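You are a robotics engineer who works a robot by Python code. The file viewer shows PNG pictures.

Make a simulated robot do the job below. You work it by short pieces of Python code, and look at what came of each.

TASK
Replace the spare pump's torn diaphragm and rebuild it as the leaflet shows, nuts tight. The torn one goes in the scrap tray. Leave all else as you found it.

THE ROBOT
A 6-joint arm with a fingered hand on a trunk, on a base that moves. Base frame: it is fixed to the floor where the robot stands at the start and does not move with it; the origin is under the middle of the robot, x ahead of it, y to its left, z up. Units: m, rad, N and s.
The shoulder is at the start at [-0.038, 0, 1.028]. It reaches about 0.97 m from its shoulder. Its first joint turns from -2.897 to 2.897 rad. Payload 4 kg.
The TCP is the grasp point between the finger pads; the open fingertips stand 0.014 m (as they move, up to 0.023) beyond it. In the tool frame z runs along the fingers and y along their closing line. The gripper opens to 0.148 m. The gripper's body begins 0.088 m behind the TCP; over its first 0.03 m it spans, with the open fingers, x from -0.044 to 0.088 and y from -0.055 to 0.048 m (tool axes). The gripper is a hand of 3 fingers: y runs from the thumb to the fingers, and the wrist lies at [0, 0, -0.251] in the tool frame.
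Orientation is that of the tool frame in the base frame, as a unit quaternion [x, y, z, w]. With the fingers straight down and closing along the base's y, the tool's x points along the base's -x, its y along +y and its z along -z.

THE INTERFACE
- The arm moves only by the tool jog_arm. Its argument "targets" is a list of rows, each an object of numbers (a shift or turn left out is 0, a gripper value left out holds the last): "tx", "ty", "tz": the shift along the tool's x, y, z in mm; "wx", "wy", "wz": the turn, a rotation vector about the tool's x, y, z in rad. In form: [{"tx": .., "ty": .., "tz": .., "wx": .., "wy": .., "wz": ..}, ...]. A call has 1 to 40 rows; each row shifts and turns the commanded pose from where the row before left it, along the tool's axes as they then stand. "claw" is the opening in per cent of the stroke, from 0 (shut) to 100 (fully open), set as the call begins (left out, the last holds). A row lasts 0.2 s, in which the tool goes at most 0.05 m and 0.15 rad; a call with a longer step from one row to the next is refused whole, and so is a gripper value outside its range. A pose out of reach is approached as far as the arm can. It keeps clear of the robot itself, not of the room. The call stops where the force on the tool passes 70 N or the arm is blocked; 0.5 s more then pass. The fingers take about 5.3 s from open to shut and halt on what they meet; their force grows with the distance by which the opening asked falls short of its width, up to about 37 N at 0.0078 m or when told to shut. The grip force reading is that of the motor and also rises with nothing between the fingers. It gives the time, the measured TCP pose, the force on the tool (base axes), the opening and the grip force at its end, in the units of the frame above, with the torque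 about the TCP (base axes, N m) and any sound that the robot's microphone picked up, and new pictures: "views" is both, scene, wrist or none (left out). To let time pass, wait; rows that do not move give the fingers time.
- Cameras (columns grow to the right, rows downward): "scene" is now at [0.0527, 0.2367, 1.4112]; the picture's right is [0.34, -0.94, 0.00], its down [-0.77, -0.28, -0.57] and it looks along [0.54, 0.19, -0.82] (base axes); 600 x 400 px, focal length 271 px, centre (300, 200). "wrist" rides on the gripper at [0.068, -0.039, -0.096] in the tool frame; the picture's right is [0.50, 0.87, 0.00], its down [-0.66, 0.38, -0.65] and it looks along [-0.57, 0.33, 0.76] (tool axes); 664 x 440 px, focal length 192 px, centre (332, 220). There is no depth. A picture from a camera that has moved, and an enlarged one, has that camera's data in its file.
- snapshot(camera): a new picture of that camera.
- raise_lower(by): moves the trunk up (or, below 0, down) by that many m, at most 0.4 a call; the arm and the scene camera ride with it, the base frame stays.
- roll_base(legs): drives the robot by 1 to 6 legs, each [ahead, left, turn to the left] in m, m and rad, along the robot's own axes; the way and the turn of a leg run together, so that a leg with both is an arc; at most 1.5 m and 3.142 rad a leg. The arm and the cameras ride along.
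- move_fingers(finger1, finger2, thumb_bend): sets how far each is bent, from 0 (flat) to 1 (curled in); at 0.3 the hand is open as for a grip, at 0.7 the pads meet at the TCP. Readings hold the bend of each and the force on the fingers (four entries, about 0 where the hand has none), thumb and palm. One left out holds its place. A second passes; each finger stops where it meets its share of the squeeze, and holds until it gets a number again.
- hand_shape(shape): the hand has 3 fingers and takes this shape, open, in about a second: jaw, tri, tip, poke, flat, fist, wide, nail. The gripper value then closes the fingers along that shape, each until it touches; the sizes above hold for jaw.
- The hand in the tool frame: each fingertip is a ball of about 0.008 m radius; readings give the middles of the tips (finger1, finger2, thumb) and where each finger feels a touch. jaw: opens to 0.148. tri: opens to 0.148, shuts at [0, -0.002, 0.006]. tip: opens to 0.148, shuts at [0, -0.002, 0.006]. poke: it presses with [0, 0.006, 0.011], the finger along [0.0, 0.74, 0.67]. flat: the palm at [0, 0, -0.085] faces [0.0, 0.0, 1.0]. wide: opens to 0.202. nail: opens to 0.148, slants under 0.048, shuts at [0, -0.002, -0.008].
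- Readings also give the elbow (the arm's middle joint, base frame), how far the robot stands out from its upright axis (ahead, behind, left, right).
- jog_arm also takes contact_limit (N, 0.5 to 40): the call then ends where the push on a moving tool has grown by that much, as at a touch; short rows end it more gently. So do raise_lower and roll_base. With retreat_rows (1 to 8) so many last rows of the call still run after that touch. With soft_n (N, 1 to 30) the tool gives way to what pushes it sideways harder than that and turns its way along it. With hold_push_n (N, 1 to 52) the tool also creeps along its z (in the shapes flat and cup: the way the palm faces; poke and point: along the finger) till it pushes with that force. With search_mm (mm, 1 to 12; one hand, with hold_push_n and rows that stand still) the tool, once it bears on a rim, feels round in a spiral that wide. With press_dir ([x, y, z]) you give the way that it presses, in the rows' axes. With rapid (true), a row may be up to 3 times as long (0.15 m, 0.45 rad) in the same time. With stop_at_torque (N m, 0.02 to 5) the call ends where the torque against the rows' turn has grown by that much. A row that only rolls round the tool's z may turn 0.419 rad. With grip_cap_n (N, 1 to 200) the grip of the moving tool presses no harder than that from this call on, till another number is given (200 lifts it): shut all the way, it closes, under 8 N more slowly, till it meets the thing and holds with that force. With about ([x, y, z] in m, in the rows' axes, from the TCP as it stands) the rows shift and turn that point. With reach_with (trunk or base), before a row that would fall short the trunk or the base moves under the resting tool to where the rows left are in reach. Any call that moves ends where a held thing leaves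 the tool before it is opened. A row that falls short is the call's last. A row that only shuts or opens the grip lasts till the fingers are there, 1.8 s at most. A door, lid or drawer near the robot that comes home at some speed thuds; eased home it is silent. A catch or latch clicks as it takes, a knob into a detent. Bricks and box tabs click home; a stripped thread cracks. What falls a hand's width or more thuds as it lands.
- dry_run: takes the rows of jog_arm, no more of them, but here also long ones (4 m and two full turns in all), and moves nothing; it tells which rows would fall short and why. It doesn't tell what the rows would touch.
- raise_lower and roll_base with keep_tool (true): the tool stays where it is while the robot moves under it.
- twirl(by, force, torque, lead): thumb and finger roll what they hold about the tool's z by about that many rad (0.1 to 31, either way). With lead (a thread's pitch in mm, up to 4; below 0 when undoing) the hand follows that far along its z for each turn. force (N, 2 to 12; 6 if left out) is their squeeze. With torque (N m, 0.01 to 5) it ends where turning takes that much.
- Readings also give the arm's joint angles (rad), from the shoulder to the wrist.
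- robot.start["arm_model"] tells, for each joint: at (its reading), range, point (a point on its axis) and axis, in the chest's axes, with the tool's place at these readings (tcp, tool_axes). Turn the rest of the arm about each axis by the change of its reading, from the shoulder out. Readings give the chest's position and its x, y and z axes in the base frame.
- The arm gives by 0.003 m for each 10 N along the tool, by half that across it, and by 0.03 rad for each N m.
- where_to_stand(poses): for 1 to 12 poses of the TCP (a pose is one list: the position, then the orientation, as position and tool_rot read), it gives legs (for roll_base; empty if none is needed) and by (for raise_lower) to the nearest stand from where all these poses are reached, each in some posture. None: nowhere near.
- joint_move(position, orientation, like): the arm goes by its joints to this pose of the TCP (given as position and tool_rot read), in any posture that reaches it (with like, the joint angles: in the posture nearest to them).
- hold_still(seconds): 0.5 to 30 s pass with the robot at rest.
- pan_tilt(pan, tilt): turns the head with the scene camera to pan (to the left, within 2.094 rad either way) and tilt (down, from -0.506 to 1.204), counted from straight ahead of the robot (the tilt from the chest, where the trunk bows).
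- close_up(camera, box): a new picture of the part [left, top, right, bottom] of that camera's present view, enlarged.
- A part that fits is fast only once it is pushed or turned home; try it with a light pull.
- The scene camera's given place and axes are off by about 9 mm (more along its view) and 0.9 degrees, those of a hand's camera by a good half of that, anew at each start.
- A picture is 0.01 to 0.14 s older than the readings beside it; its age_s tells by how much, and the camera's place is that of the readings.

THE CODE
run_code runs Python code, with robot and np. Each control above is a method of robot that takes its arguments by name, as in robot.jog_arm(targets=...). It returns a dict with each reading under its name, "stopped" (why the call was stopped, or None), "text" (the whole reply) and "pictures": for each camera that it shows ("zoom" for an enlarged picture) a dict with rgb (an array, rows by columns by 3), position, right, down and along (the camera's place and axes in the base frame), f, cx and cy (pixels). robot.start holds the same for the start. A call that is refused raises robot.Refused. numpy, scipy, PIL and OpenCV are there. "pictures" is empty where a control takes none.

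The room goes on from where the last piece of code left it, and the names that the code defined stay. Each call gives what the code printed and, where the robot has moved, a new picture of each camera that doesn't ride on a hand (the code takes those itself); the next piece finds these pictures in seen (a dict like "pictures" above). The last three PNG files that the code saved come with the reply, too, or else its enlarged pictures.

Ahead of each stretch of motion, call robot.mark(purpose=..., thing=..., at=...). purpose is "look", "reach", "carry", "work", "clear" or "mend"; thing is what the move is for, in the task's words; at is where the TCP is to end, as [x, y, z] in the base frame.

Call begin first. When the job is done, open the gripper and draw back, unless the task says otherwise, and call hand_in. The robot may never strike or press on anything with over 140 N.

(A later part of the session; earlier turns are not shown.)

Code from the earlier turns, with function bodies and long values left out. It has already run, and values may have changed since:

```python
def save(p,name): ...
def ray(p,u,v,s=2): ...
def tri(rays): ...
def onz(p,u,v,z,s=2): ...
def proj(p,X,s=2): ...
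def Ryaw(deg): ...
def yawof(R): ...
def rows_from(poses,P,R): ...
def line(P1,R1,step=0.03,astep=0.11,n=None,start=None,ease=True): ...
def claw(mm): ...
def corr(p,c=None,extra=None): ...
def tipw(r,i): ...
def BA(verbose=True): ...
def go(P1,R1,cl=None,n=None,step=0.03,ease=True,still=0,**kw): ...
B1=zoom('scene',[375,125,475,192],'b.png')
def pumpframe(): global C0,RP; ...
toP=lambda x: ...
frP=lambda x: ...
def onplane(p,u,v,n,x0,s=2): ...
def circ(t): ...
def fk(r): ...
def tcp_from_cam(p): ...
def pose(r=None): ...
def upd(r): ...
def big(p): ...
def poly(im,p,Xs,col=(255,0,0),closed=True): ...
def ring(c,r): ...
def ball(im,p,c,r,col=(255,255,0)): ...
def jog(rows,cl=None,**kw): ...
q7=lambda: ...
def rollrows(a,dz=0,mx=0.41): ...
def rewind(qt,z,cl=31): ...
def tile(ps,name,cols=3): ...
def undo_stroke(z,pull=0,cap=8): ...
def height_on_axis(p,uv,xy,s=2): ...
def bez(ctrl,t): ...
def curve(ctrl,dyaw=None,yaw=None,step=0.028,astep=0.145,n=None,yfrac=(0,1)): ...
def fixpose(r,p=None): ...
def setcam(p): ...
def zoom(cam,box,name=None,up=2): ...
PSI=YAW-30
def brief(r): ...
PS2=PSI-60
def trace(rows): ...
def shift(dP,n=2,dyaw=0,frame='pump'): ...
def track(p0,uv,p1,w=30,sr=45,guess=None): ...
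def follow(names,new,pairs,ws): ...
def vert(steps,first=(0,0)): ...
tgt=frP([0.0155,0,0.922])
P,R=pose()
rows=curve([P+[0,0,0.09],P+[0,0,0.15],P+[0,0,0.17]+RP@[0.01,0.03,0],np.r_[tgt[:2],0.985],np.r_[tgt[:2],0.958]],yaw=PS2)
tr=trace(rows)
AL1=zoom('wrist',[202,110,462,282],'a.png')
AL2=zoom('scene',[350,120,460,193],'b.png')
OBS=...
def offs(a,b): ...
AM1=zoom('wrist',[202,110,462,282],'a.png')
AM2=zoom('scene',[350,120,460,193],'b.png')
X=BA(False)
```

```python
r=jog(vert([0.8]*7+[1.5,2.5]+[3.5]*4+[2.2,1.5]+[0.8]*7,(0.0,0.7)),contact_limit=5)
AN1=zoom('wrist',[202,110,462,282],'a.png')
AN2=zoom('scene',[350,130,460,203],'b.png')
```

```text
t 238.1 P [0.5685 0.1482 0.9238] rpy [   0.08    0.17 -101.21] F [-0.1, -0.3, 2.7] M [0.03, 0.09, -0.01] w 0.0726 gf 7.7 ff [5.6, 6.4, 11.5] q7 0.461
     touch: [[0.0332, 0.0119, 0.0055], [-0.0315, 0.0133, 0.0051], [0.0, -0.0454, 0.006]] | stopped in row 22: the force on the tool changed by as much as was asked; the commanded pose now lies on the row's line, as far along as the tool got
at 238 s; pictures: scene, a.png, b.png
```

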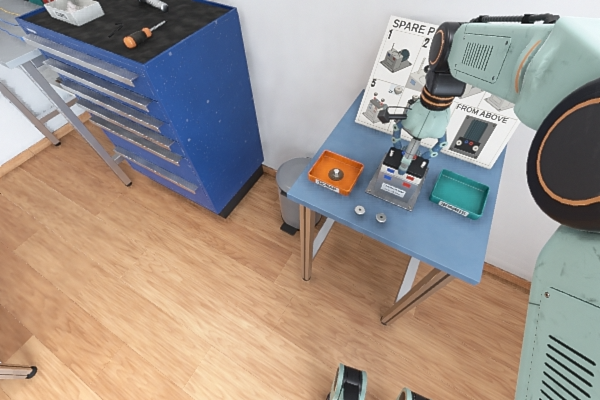

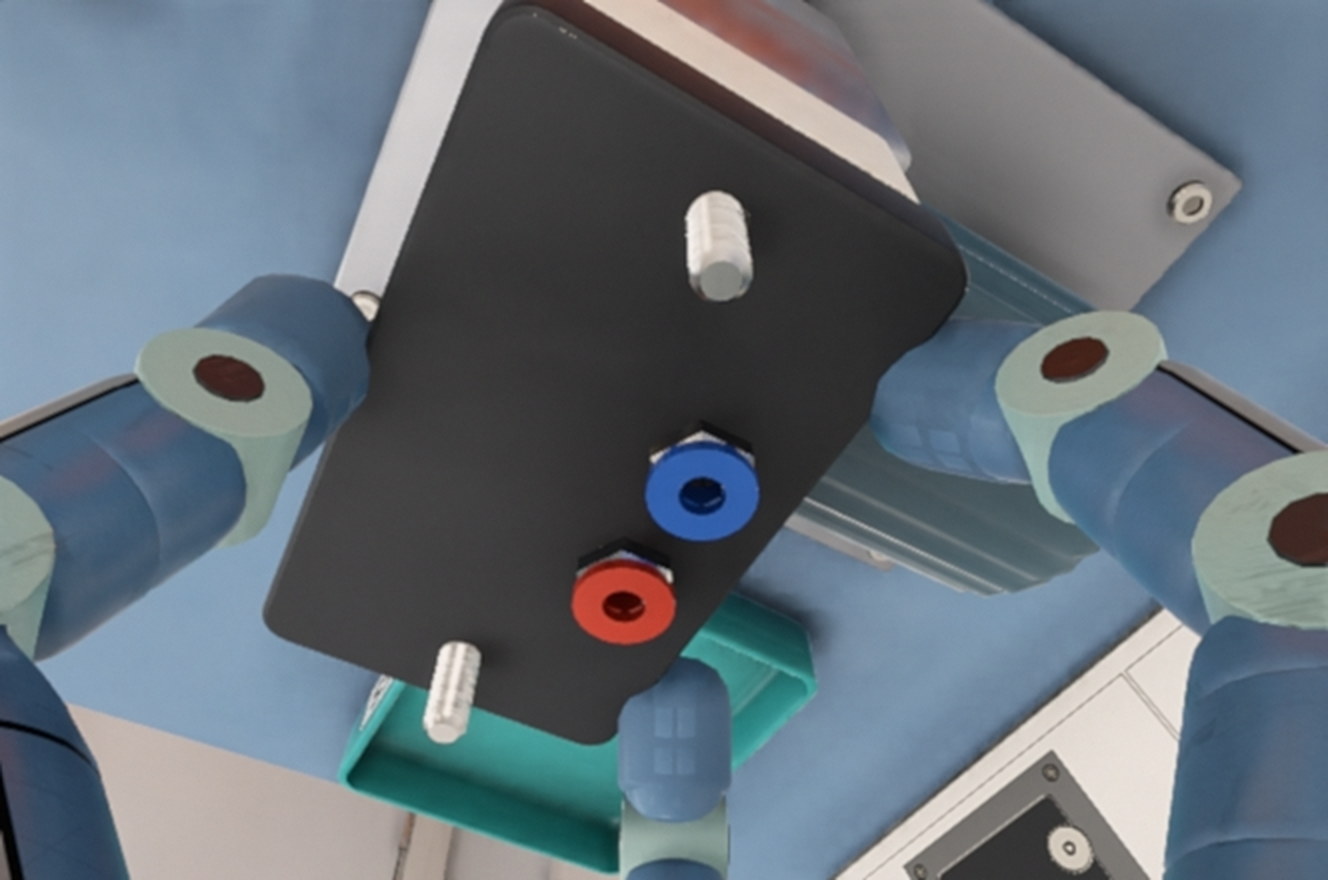

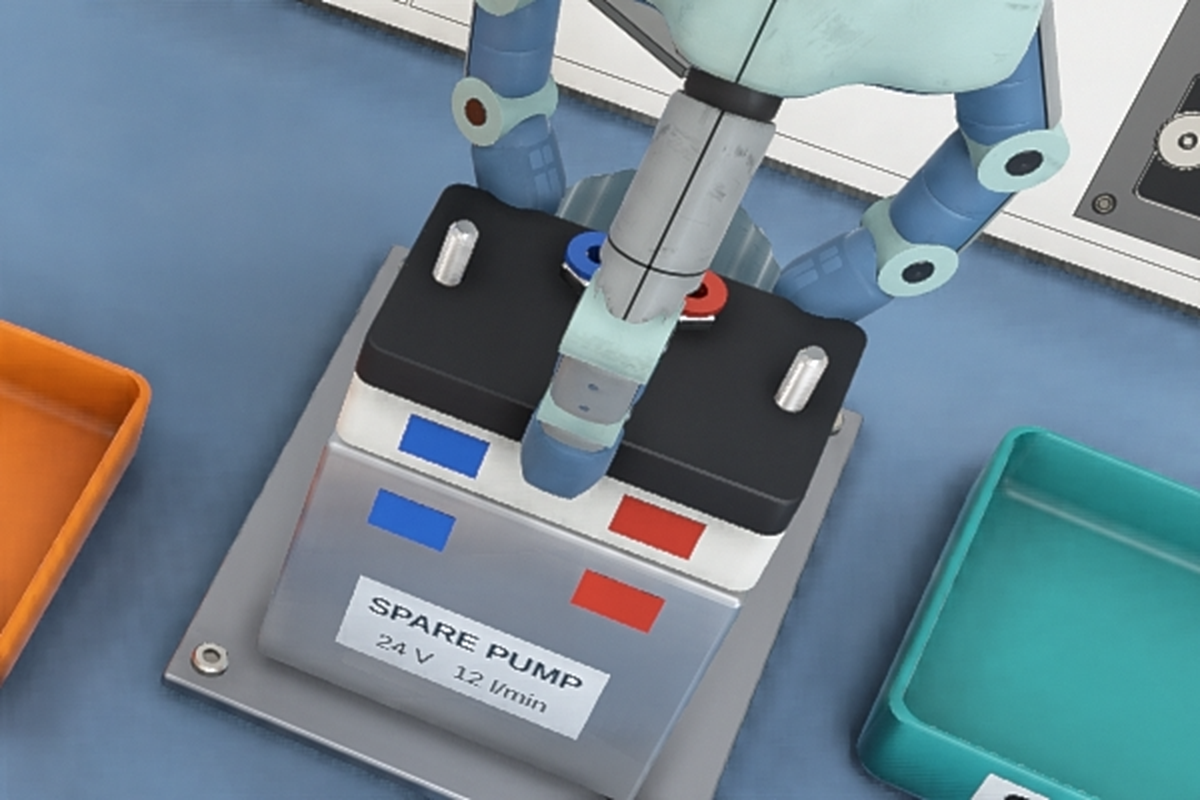

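```python
P,R=pose()
robot.mark(purpose='clear',thing='pump cover',at=list(P+[0,0,0.042]))
r=jog([{}],cl=101)
r=jog(line(P+[0,0,0.042],R,n=4))
tgt=np.r_[X['n1'][:2],0.8209]
robot.mark(purpose='reach',thing='right nut',at=list(tgt))
r=upd(robot.hand_shape(shape='tip'));brief(r)
P,R=pose()
PS4=PSI+30
rows=curve([P+RP@[-0.09,0,0],np.r_[tgt[:2],0.97],np.r_[tgt[:2],0.96],np.r_[tgt[:2],0.91],np.r_[tgt[:2],0.843]],yaw=PS4,n=22,yfrac=(0,0.6))
tr=trace(rows);print(np.c_[tr,np.maximum(35,144-27.5*0.2*np.arange(1,len(rows)+1))])
assert tr[tr[:,0]>-0.09,2].min()>0.955
r=jog(rows,cl=35)
AO0=zoom('wrist',[262,150,402,243],'a.png')
```

```text
t 239.4 P [0.5688 0.1486 0.9229] rpy [   0.18    0.11 -101.16] F [0.39, -0.14, 0.4] M [0.0, 0.03, 0.01] w 0.1008 gf 0.1 ff [0.0, 0.1, 0.0] q7 0.463
t 240.5 P [0.569 0.149 0.966] rpy [   0.26    0.18 -101.2 ] F [-0.1, 0.6, -0.2] M [0.0, -0.01, 0.0] w 0.1009 gf 0.1 ff [0.1, 0.1, 0.0] q7 0.461
t 241.4 P [0.5691 0.1488 0.9658] rpy [   0.24    0.12 -101.19] F [0.5, 0.9, -0.1] M [-0.03, -0.01, 0.01] w 0.1441 gf 0.1 ff [0.0, 0.0, 0.2] q7 0.461
[[  0.0126  -0.0014   0.9658 -95.3669 138.5   ]
 [  0.0067  -0.0014   0.9658 -89.0128 133.    ]
 [ -0.0009  -0.0014   0.9659 -82.2213 127.5   ]
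 [ -0.0098  -0.0014   0.9659 -75.0875 122.    ]
 [ -0.0201  -0.0015   0.966  -67.7063 116.5   ]
 [ -0.0314  -0.0015   0.9661 -60.173  111.    ]
 [ -0.0437  -0.0015   0.9661 -52.5826 105.5   ]
 [ -0.0567  -0.0016   0.9658 -45.0302 100.    ]
 [ -0.0701  -0.0016   0.965  -37.6109  94.5   ]
 [ -0.0838  -0.0017   0.9624 -30.4199  89.    ]
 [ -0.0958  -0.0018   0.9555 -23.5522  83.5   ]
 [ -0.1027  -0.0019   0.9434 -17.1029  78.    ]
 [ -0.1055  -0.0019   0.9298 -11.1673  72.5   ]
 [ -0.1066  -0.0019   0.9163 -10.0501  67.    ]
 [ -0.1071  -0.0019   0.9034 -10.0501  61.5   ]
 [ -0.1073  -0.0019   0.8911 -10.0501  56.    ]
 [ -0.1073  -0.0019   0.8798 -10.05    50.5   ]
 [ -0.1074  -0.0019   0.8695 -10.05    45.    ]
 [ -0.1074  -0.0019   0.8605 -10.05    39.5   ]
 [ -0.1074  -0.0019   0.853  -10.05    35.    ]
 [ -0.1074  -0.0019   0.8471 -10.05    35.    ]
 [ -0.1074  -0.0019   0.843  -10.05    35.    ]]
t 246.2 P [0.4463 0.1696 0.8427] rpy [  0.02   0.25 -10.19] F [0.3, 0.9, -0.8] M [0.01, 0.0, -0.02] w 0.0342 gf 0.1 ff [0.0, 0.1, 0.0] q7 -0.99
at 246 s; pictures: scene, a.png
```

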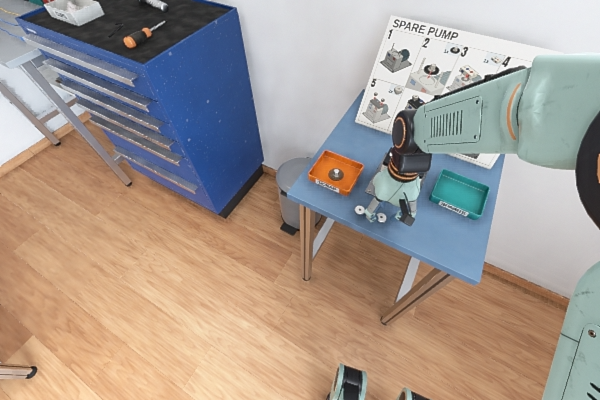

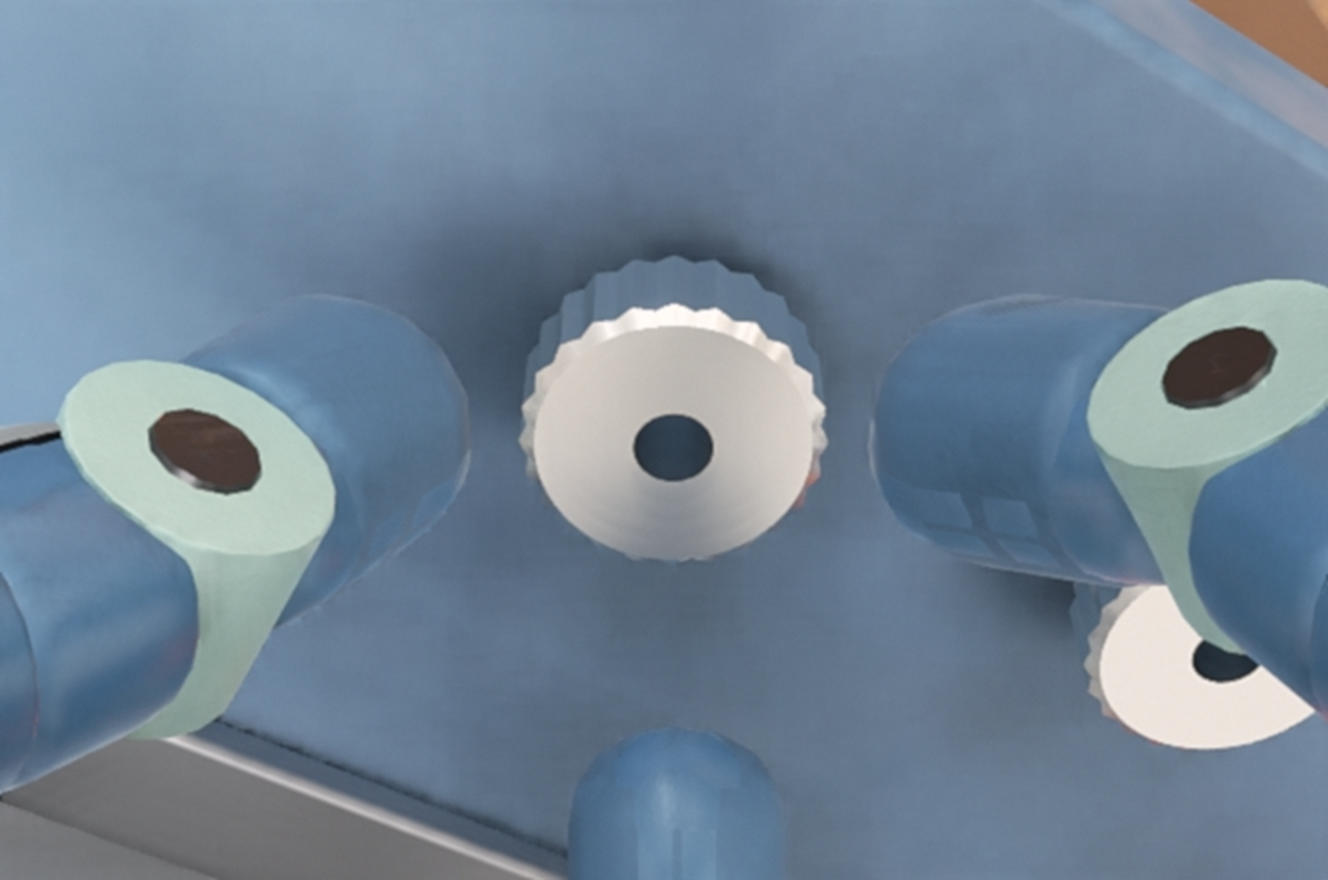

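```python
n=onz(corr(AO0),673.5,447,0.8173);print(n,X['n1'])
P,R=pose();d=RP.T@(np.r_[(n[:2]+X['n1'][:2])/2,0.8212]-P)*1000;print(d)
s=np.array([3,5,5,5,3.]);r=jog(vert(s*-d[2]/s.sum(),d[:2]),contact_limit=3)
assert not r['stopped']
r=jog([{},{}],cl=0,grip_cap_n=8);print(r['fingertips'])
AP0=zoom('wrist',[262,150,402,243],'a.png')
assert min(r['finger forces'][i] for i in (0,1,4))>3
tgt=np.r_[X['studR'][:2],0.9435]
robot.mark(purpose='carry',thing='right nut',at=list(tgt))
P,R=pose()
rows=curve([P+[0,0,0.09],P+[0,0,0.15],P+[0,0,0.175],np.r_[tgt[:2],1.0],np.r_[tgt[:2],0.973]],yaw=87,yfrac=(0.15,1))
tr=trace(rows);print(len(rows))
assert tr[tr[:,0]>-0.08,2].min()>0.955
r=jog(rows)
AP1=zoom('wrist',[262,150,402,243],'b.png')
AP2=zoom('scene',[375,125,475,192],'c.png')
```

```text
[0.4472 0.1699 0.8173] [0.4469 0.1699 0.8173]
[  0.6433   0.4335 -21.4631]
t 247.7 P [0.4467 0.1709 0.8221] rpy [  0.04   0.25 -10.16] F [0.5, 0.7, 0.5] M [0.05, 0.0, 0.0] w 0.0342 gf 0.1 ff [0.0, 0.1, 0.0] q7 -0.986
t 249.1 P [0.4463 0.1708 0.8218] rpy [  0.03   0.28 -10.15] F [-0.14, -0.1, 0.09] M [-0.06, 0.01, -0.03] w 0.0194 gf 5.3 ff [5.4, 5.4, 5.7] q7 -0.986
     touch: [[0.0117, 0.0057, 0.0056], [-0.0109, 0.0077, 0.0061], [0.0005, -0.0111, 0.0059]]
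[[0.0164, 0.0088, 0.0059], [-0.0166, 0.0092, 0.0064], [-0.0007, -0.017, 0.0054]]
16
t 252.8 P [0.5469 0.1148 0.9735] rpy [-0.16  0.37 86.88] F [0.6, 0.1, -0.3] M [0.0, 0.0, -0.03] w 0.0189 gf 8.7 ff [6.4, 7.4, 7.5] q7 -2.866
     touch: [[0.0107, 0.0065, 0.0057], [-0.011, 0.0064, 0.006], [-0.0007, -0.0114, 0.0057]]
at 253 s; pictures: scene, a.png, b.png, c.png
```

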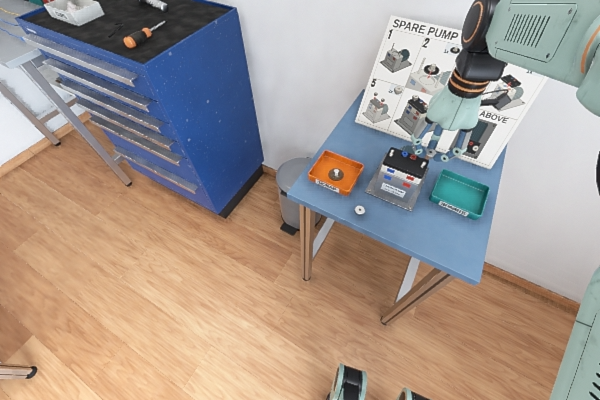

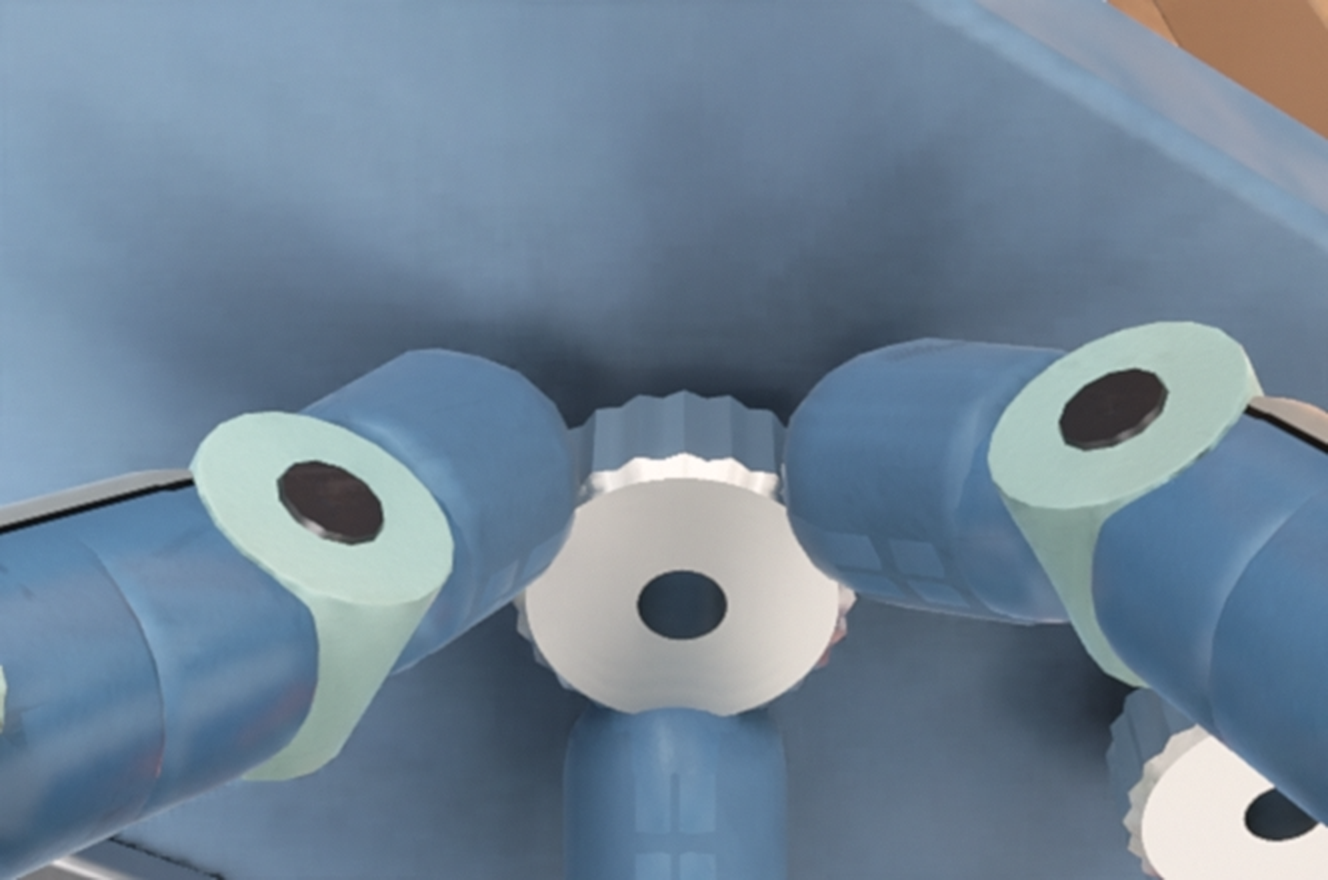

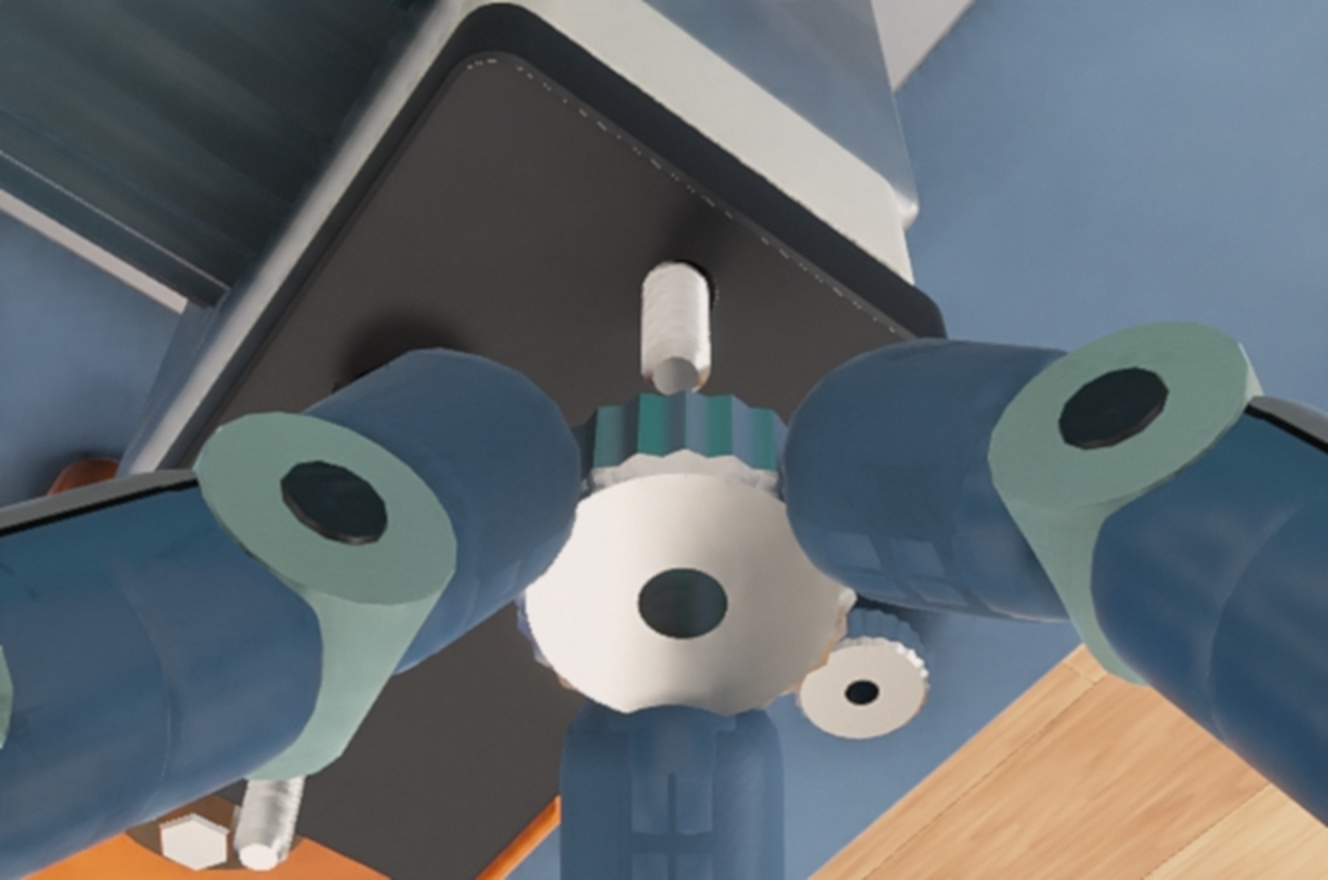

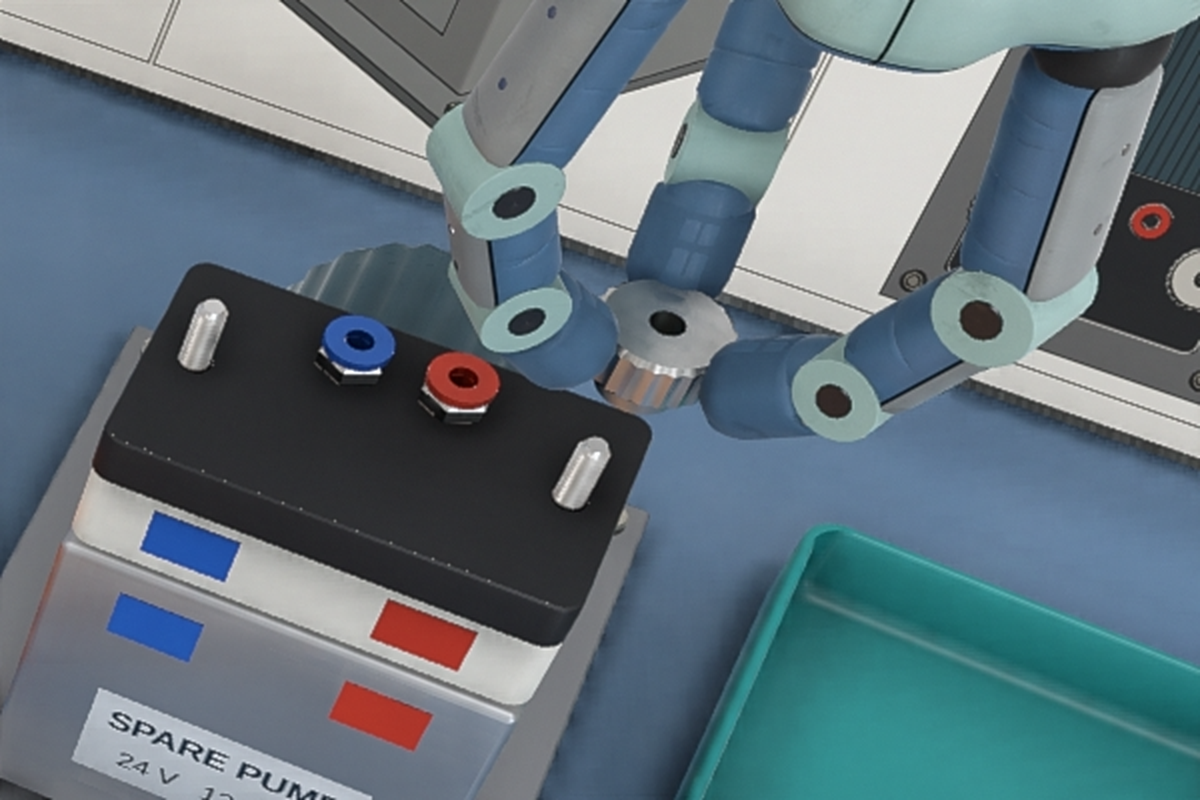

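```python
OBS+=[('studR',AP1,(675.5,375),1.5),('studL',AP1,(259,856),1.5),('n2',AP1,(862,692),1.5),('h1',AP1,(682.5,603),1),('h1',AP2,(667.5,322),1)]
X=BA(False)
print(toP(X['h1']),toP(X['studR']),toP(pose()[0]))
d=(toP(X['studR'])-toP(X['h1']))*1000
gap=-d[2]-16;print(d,gap)
assert np.abs(d[:2]).max()<3
r=jog(vert(np.array([0.25,0.45,0.3])*(gap-2.5),d[:2]))
AQ1=zoom('wrist',[262,150,402,243],'a.png')
AQ2=zoom('scene',[375,125,475,192],'b.png')
follow(['h1'],['h1b'],[(AP1,AQ1)],[60])
g=proj(corr(AQ2),X['studR']+[0,0,0.0185]);uv,v=track(AP2,(667.5,322),AQ2,w=26,guess=g);print(g,uv,v);OBS.append(('h1b',AQ2,uv,1))
print(toP(tri([ray(corr(o[1]),*o[2]) for o in OBS if o[0]=='h1b'])[0]))
```

```text
[-0.0001 -0.0388  0.9686] [-0.0001 -0.038   0.9352] [ 0.0008 -0.0387  0.9735]
[ -0.0403   0.8198 -33.4288] 17.42879349723016
t 253.6 P [0.5465 0.1159 0.9584] rpy [-0.25  0.36 86.78] F [0.8, -1.0, 0.1] M [-0.01, -0.02, -0.01] w 0.0189 gf 7.9 ff [6.5, 7.4, 7.4] q7 -2.861
     touch: [[0.011, 0.0056, 0.0055], [-0.0108, 0.006, 0.0059], [0.0004, -0.011, 0.0059]]
h1b wrist [682.5 602.9] 1.0
[631.3145 377.7922] (np.float64(630.6054703931185), np.float64(375.0788243302122)) 0.99
[-0.0004 -0.0377  0.9545]
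at 254 s; pictures: scene, a.png, b.png
```

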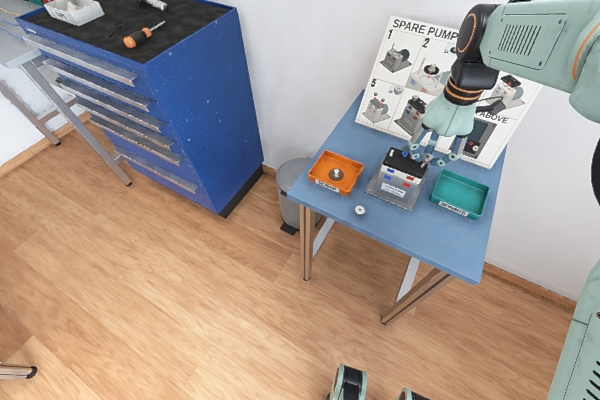

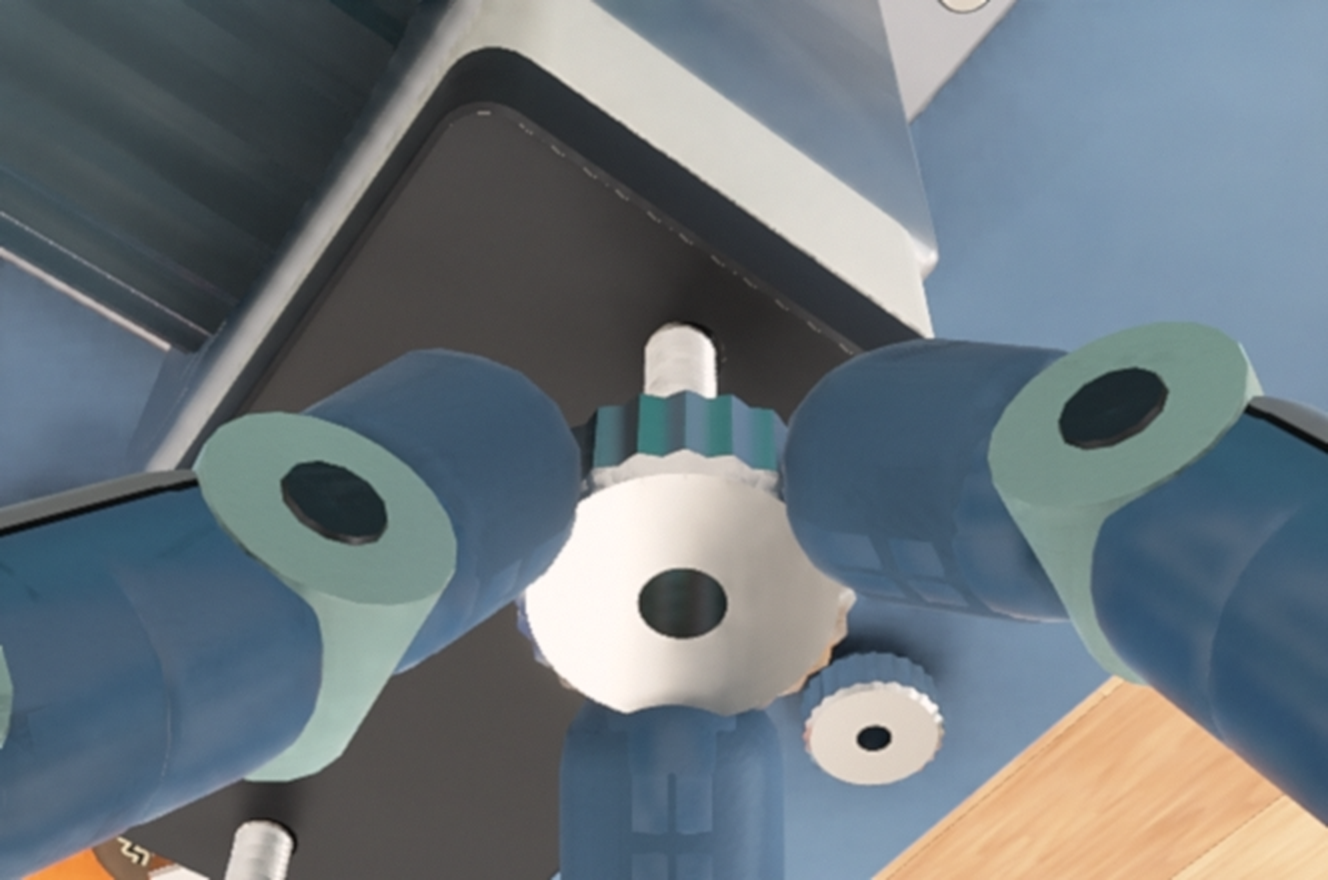

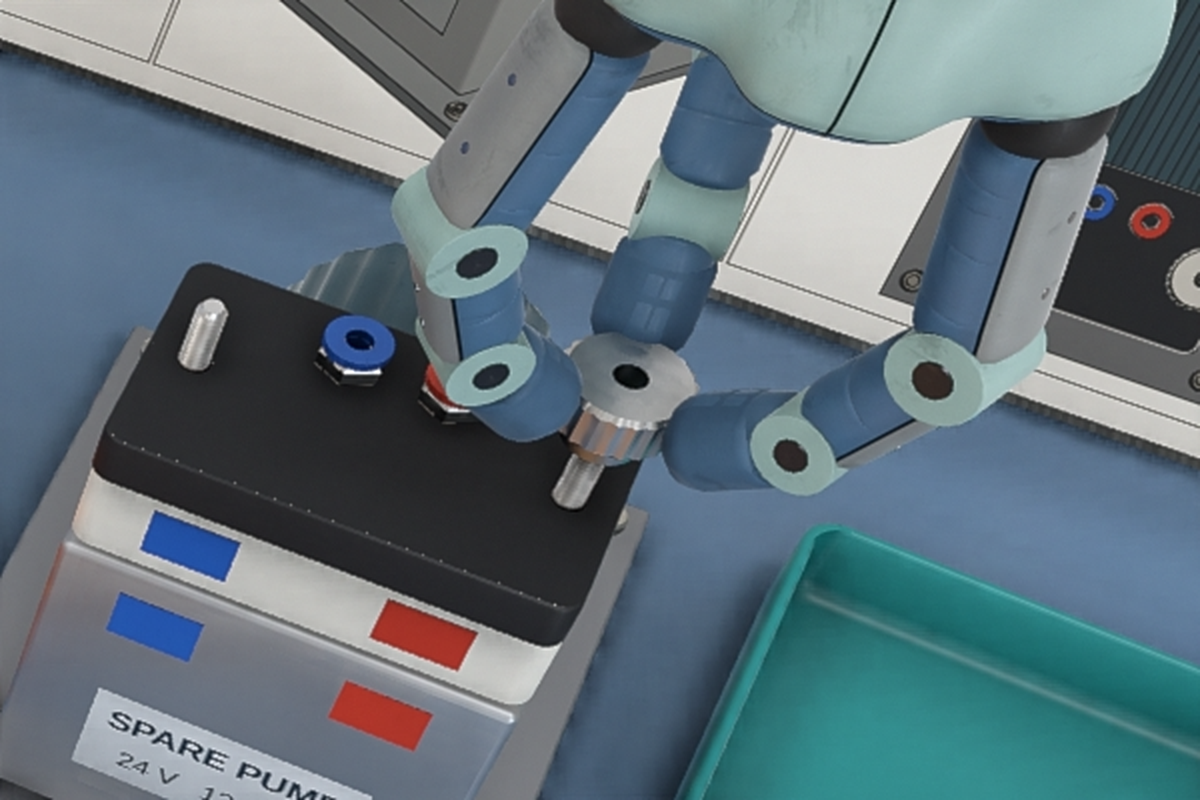

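```python
r=jog(vert([1.2,1.0,0.8,0.8,0.8,1.0,1.5,2,2,1.2]+[0.7]*7,(0.15,-0.15)),contact_limit=2.5)
AR1=zoom('wrist',[277,175,387,248],'a.png')
AR2=zoom('scene',[375,125,475,192],'b.png')
g=proj(corr(AR2),X['studR']+[0,0,0.005]);uv,v=track(AP2,(667.5,322),AR2,w=26,guess=g);print(uv,v,toP(height_on_axis(AR2,uv,X['studR'])),toP(height_on_axis(B1,(598,441),X['studR'])))
```

```text
t 257.1 P [0.5466 0.1155 0.9442] rpy [-0.21  0.33 86.85] F [-0.8, -0.2, 0.6] M [-0.01, -0.02, -0.01] w 0.0187 gf 8.1 ff [7.0, 7.3, 8.3] q7 -2.862
     touch: [[0.0116, 0.006, 0.0055], [-0.0104, 0.0062, 0.006], [-0.0002, -0.011, 0.0059]] | stopped in row 15: the force on the tool changed by as much as was asked; the commanded pose now lies on the row's line, as far along as the tool got
(np.float64(606.1455678133406), np.float64(425.77353723010486)) 0.98 [-0.0001 -0.038   0.9406] [-0.0001 -0.038   0.9364]
at 257 s; pictures: scene, a.png, b.png
```

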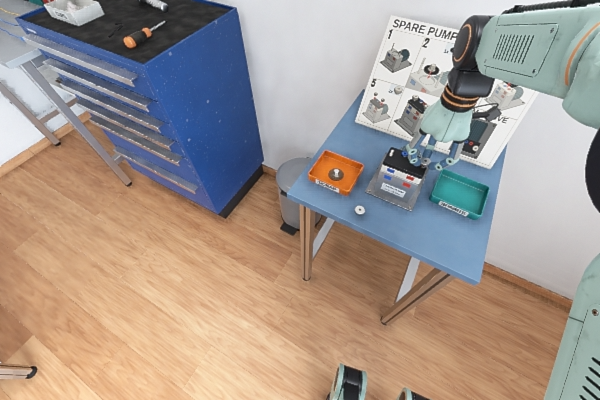

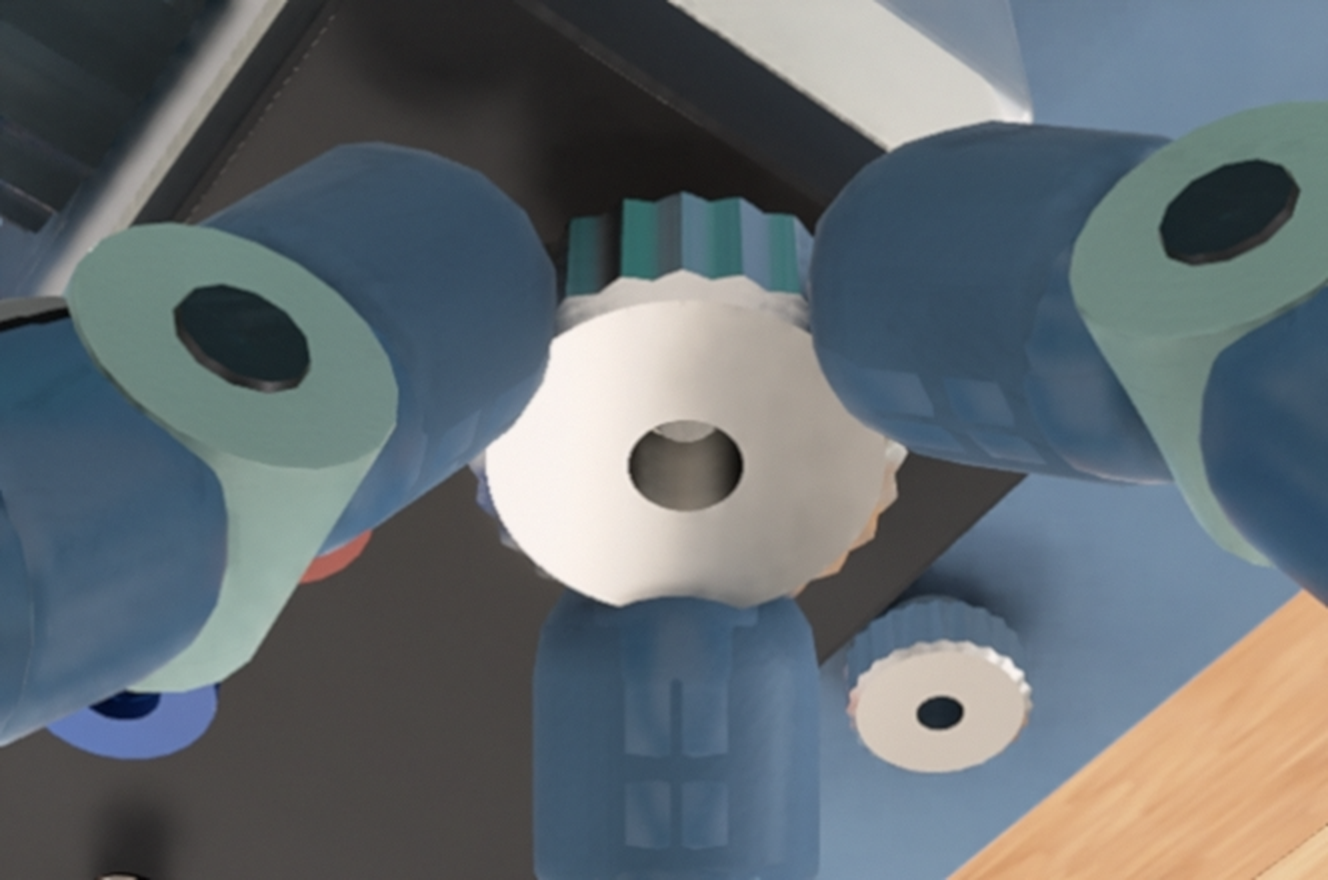

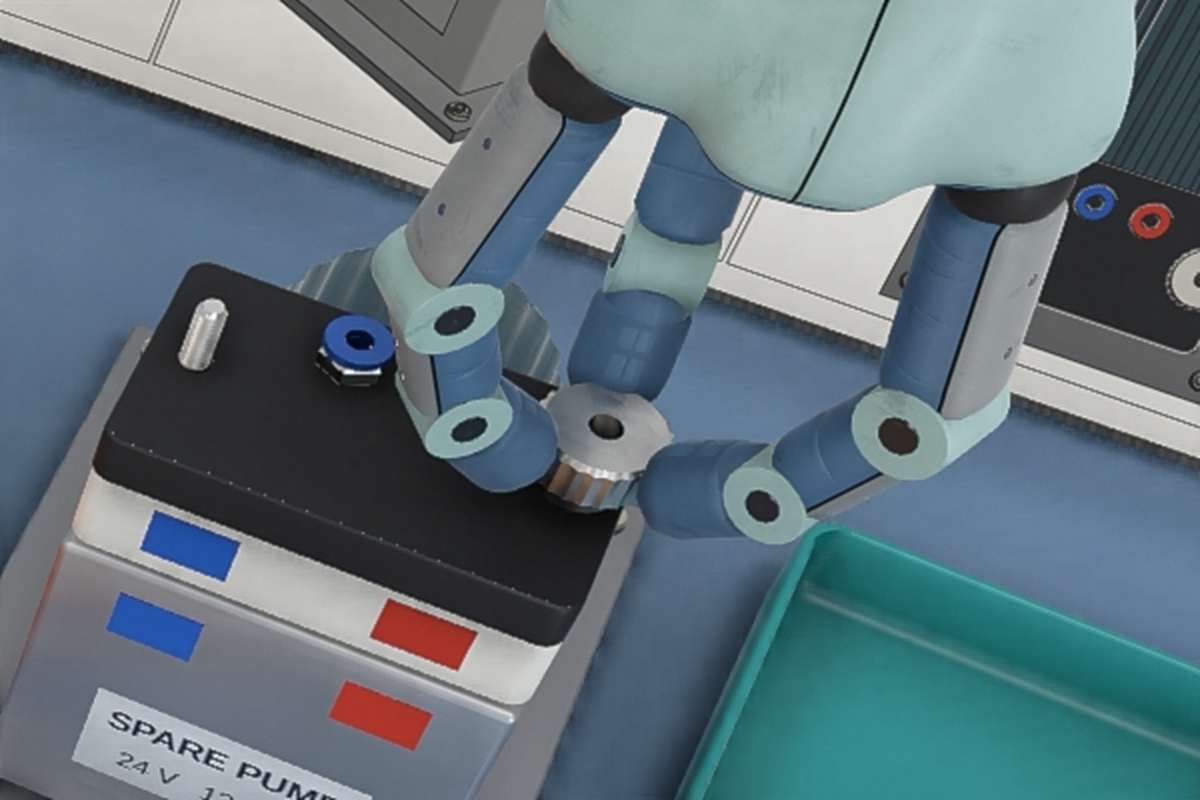

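```python
robot.mark(purpose='work',thing='right nut',at=list(np.r_[X['studR'][:2],0.940]))
r=jog(rollrows(2.88-q7(),dz=1.1),stop_at_torque=0.25)
AS1=zoom('wrist',[277,175,387,248],'a.png')
AS2=zoom('scene',[375,125,475,192],'b.png')
```

```text
t 260.7 P [0.5463 0.1157 0.9432] rpy [ -0.17  -0.14 118.08] F [-1.1, -0.1, 1.0] M [-0.02, -0.01, 0.0] w 0.0184 gf 7.7 ff [7.0, 7.8, 7.9] q7 2.869
     touch: [[0.0114, 0.005, 0.006], [-0.0108, 0.006, 0.0063], [-0.0003, -0.0116, 0.0059]]
at 261 s; pictures: scene, a.png, b.png
```

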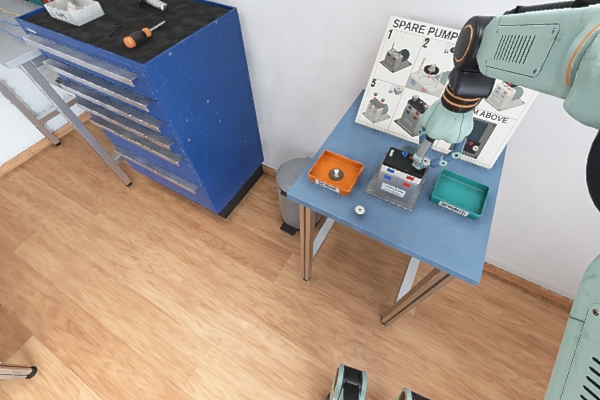

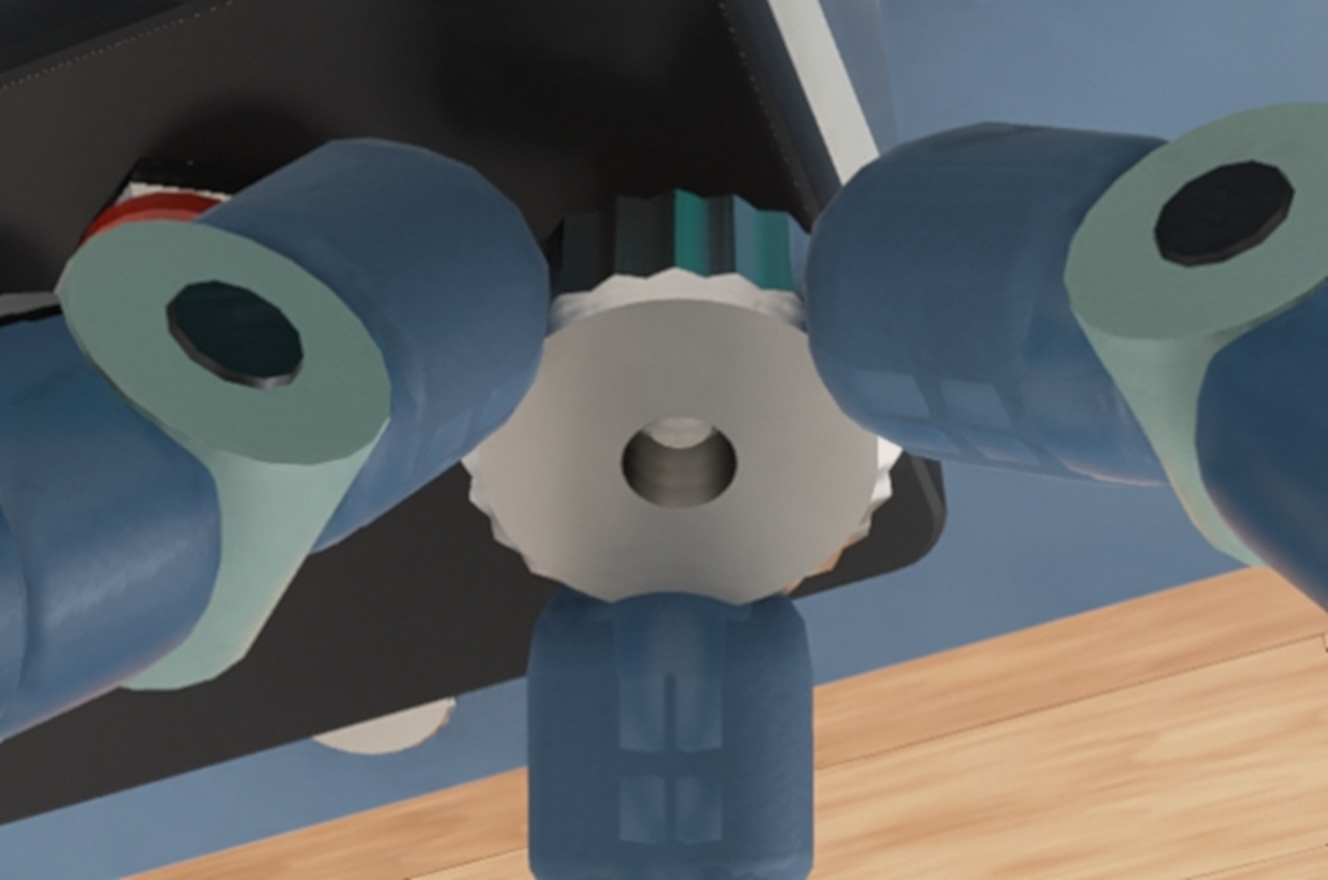

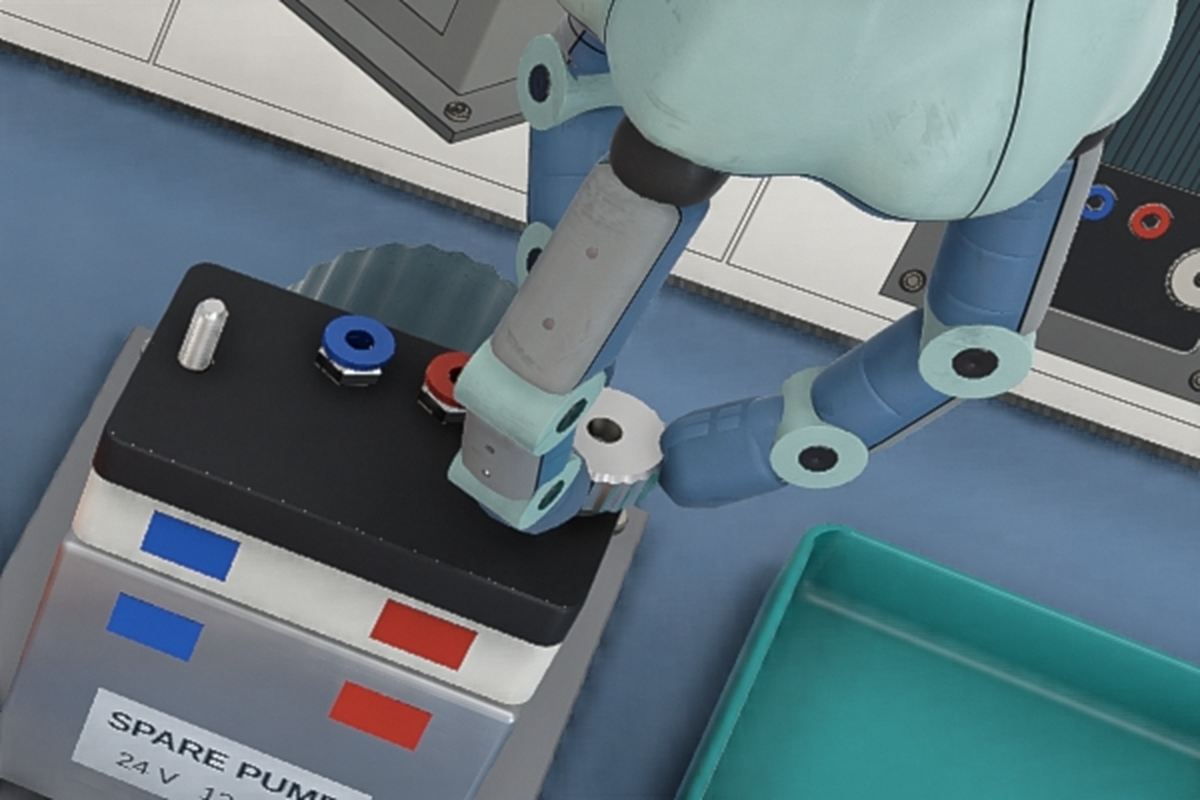

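```python
def do_stroke(z,q0=-2.88,q1=2.88,cap=8,tq=0.15):
    r=rewind(q0,z)
    if r['stopped']: return r
    r=jog([{}],cl=0,grip_cap_n=cap)
    dz=min((q1-q7())/6.283,max(0,(pose()[0][2]-0.9422)*1000))
    return jog(rollrows(q1-q7(),dz=dz),stop_at_torque=tq)
ps=[]
for i in range(3):
    r=do_stroke(0.9431)
    ps.append(zoom('wrist',[277,175,387,248]))
    if r['stopped']: break
ps.append(zoom('scene',[375,125,475,192]));tile(ps,'a.png',2)
```

```text
t 265.2 P [0.546  0.1152 0.9438] rpy [ 0.09  0.22 87.76] F [-0.8, -0.5, 0.5] M [0.0, -0.01, 0.02] w 0.0299 gf 0.1 ff [0.0, 0.1, 0.0] q7 -2.88
t 266.2 P [0.5466 0.1153 0.9421] rpy [ 0.12  0.27 87.57] F [0.49, 0.15, 0.11] M [0.0, 0.02, 0.01] w 0.0196 gf 6.3 ff [4.4, 5.6, 6.2] q7 -2.876
     touch: [[0.0098, 0.0067, 0.0048], [-0.0115, 0.0056, 0.0061], [0.0002, -0.0124, 0.0056]]
t 270.2 P [0.5476 0.1157 0.9423] rpy [  0.15  -0.09 117.63] F [-0.4, 0.5, -0.3] M [0.01, 0.0, 0.01] w 0.019 gf 5.8 ff [4.7, 5.9, 6.0] q7 2.878
     touch: [[0.0107, 0.0059, 0.0052], [-0.0108, 0.0061, 0.0058], [-0.0007, -0.0108, 0.0065]]
t 275.3 P [0.5469 0.1153 0.9437] rpy [-0.   -0.06 87.56] F [-0.3, 0.3, -0.6] M [-0.02, 0.0, 0.0] w 0.0298 gf 0.1 ff [0.1, 0.0, 0.0] q7 -2.882
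t 276.3 P [0.5469 0.1157 0.9434] rpy [ 0.02 -0.09 87.5 ] F [0.22, 0.12, 0.17] M [0.01, -0.04, 0.01] w 0.0196 gf 5.5 ff [4.3, 5.6, 5.2] q7 -2.88
     touch: [[0.0108, 0.0057, 0.0065], [-0.0116, 0.006, 0.0053], [-0.0006, -0.0105, 0.0059]]
t 280.0 P [0.5461 0.1158 0.9427] rpy [  0.02  -0.09 117.74] F [0.5, 0.8, 0.6] M [0.06, -0.01, -0.01] w 0.018 gf 6.2 ff [6.0, 7.7, 7.9] q7 2.876
     touch: [[0.0108, 0.0067, 0.0054], [-0.011, 0.0061, 0.0064], [0.0003, -0.012, 0.006]]
t 284.4 P [0.5469 0.1155 0.9431] rpy [-0.08  0.16 87.31] F [-0.2, -0.6, 0.2] M [0.0, -0.01, -0.05] w 0.0308 gf 0.1 ff [0.0, 0.0, 0.0] q7 -2.873
t 285.5 P [0.5472 0.1156 0.9428] rpy [-0.11  0.12 87.32] F [-0.05, 0.0, 0.28] M [0.0, -0.04, 0.03] w 0.0192 gf 5.2 ff [4.9, 5.4, 5.6] q7 -2.873
     touch: [[0.011, 0.0058, 0.0053], [-0.0112, 0.0053, 0.0061], [-0.0006, -0.0126, 0.006]]
t 289.3 P [0.5465 0.1155 0.9422] rpy [  0.01   0.11 117.72] F [-0.8, 0.2, -0.4] M [0.01, 0.03, 0.02] w 0.0188 gf 5.6 ff [4.5, 5.1, 5.3] q7 2.88
     touch: [[0.0104, 0.0049, 0.0062], [-0.0109, 0.006, 0.0056], [0.0001, -0.0103, 0.0063]]
at 289 s; pictures: scene, a.png
```

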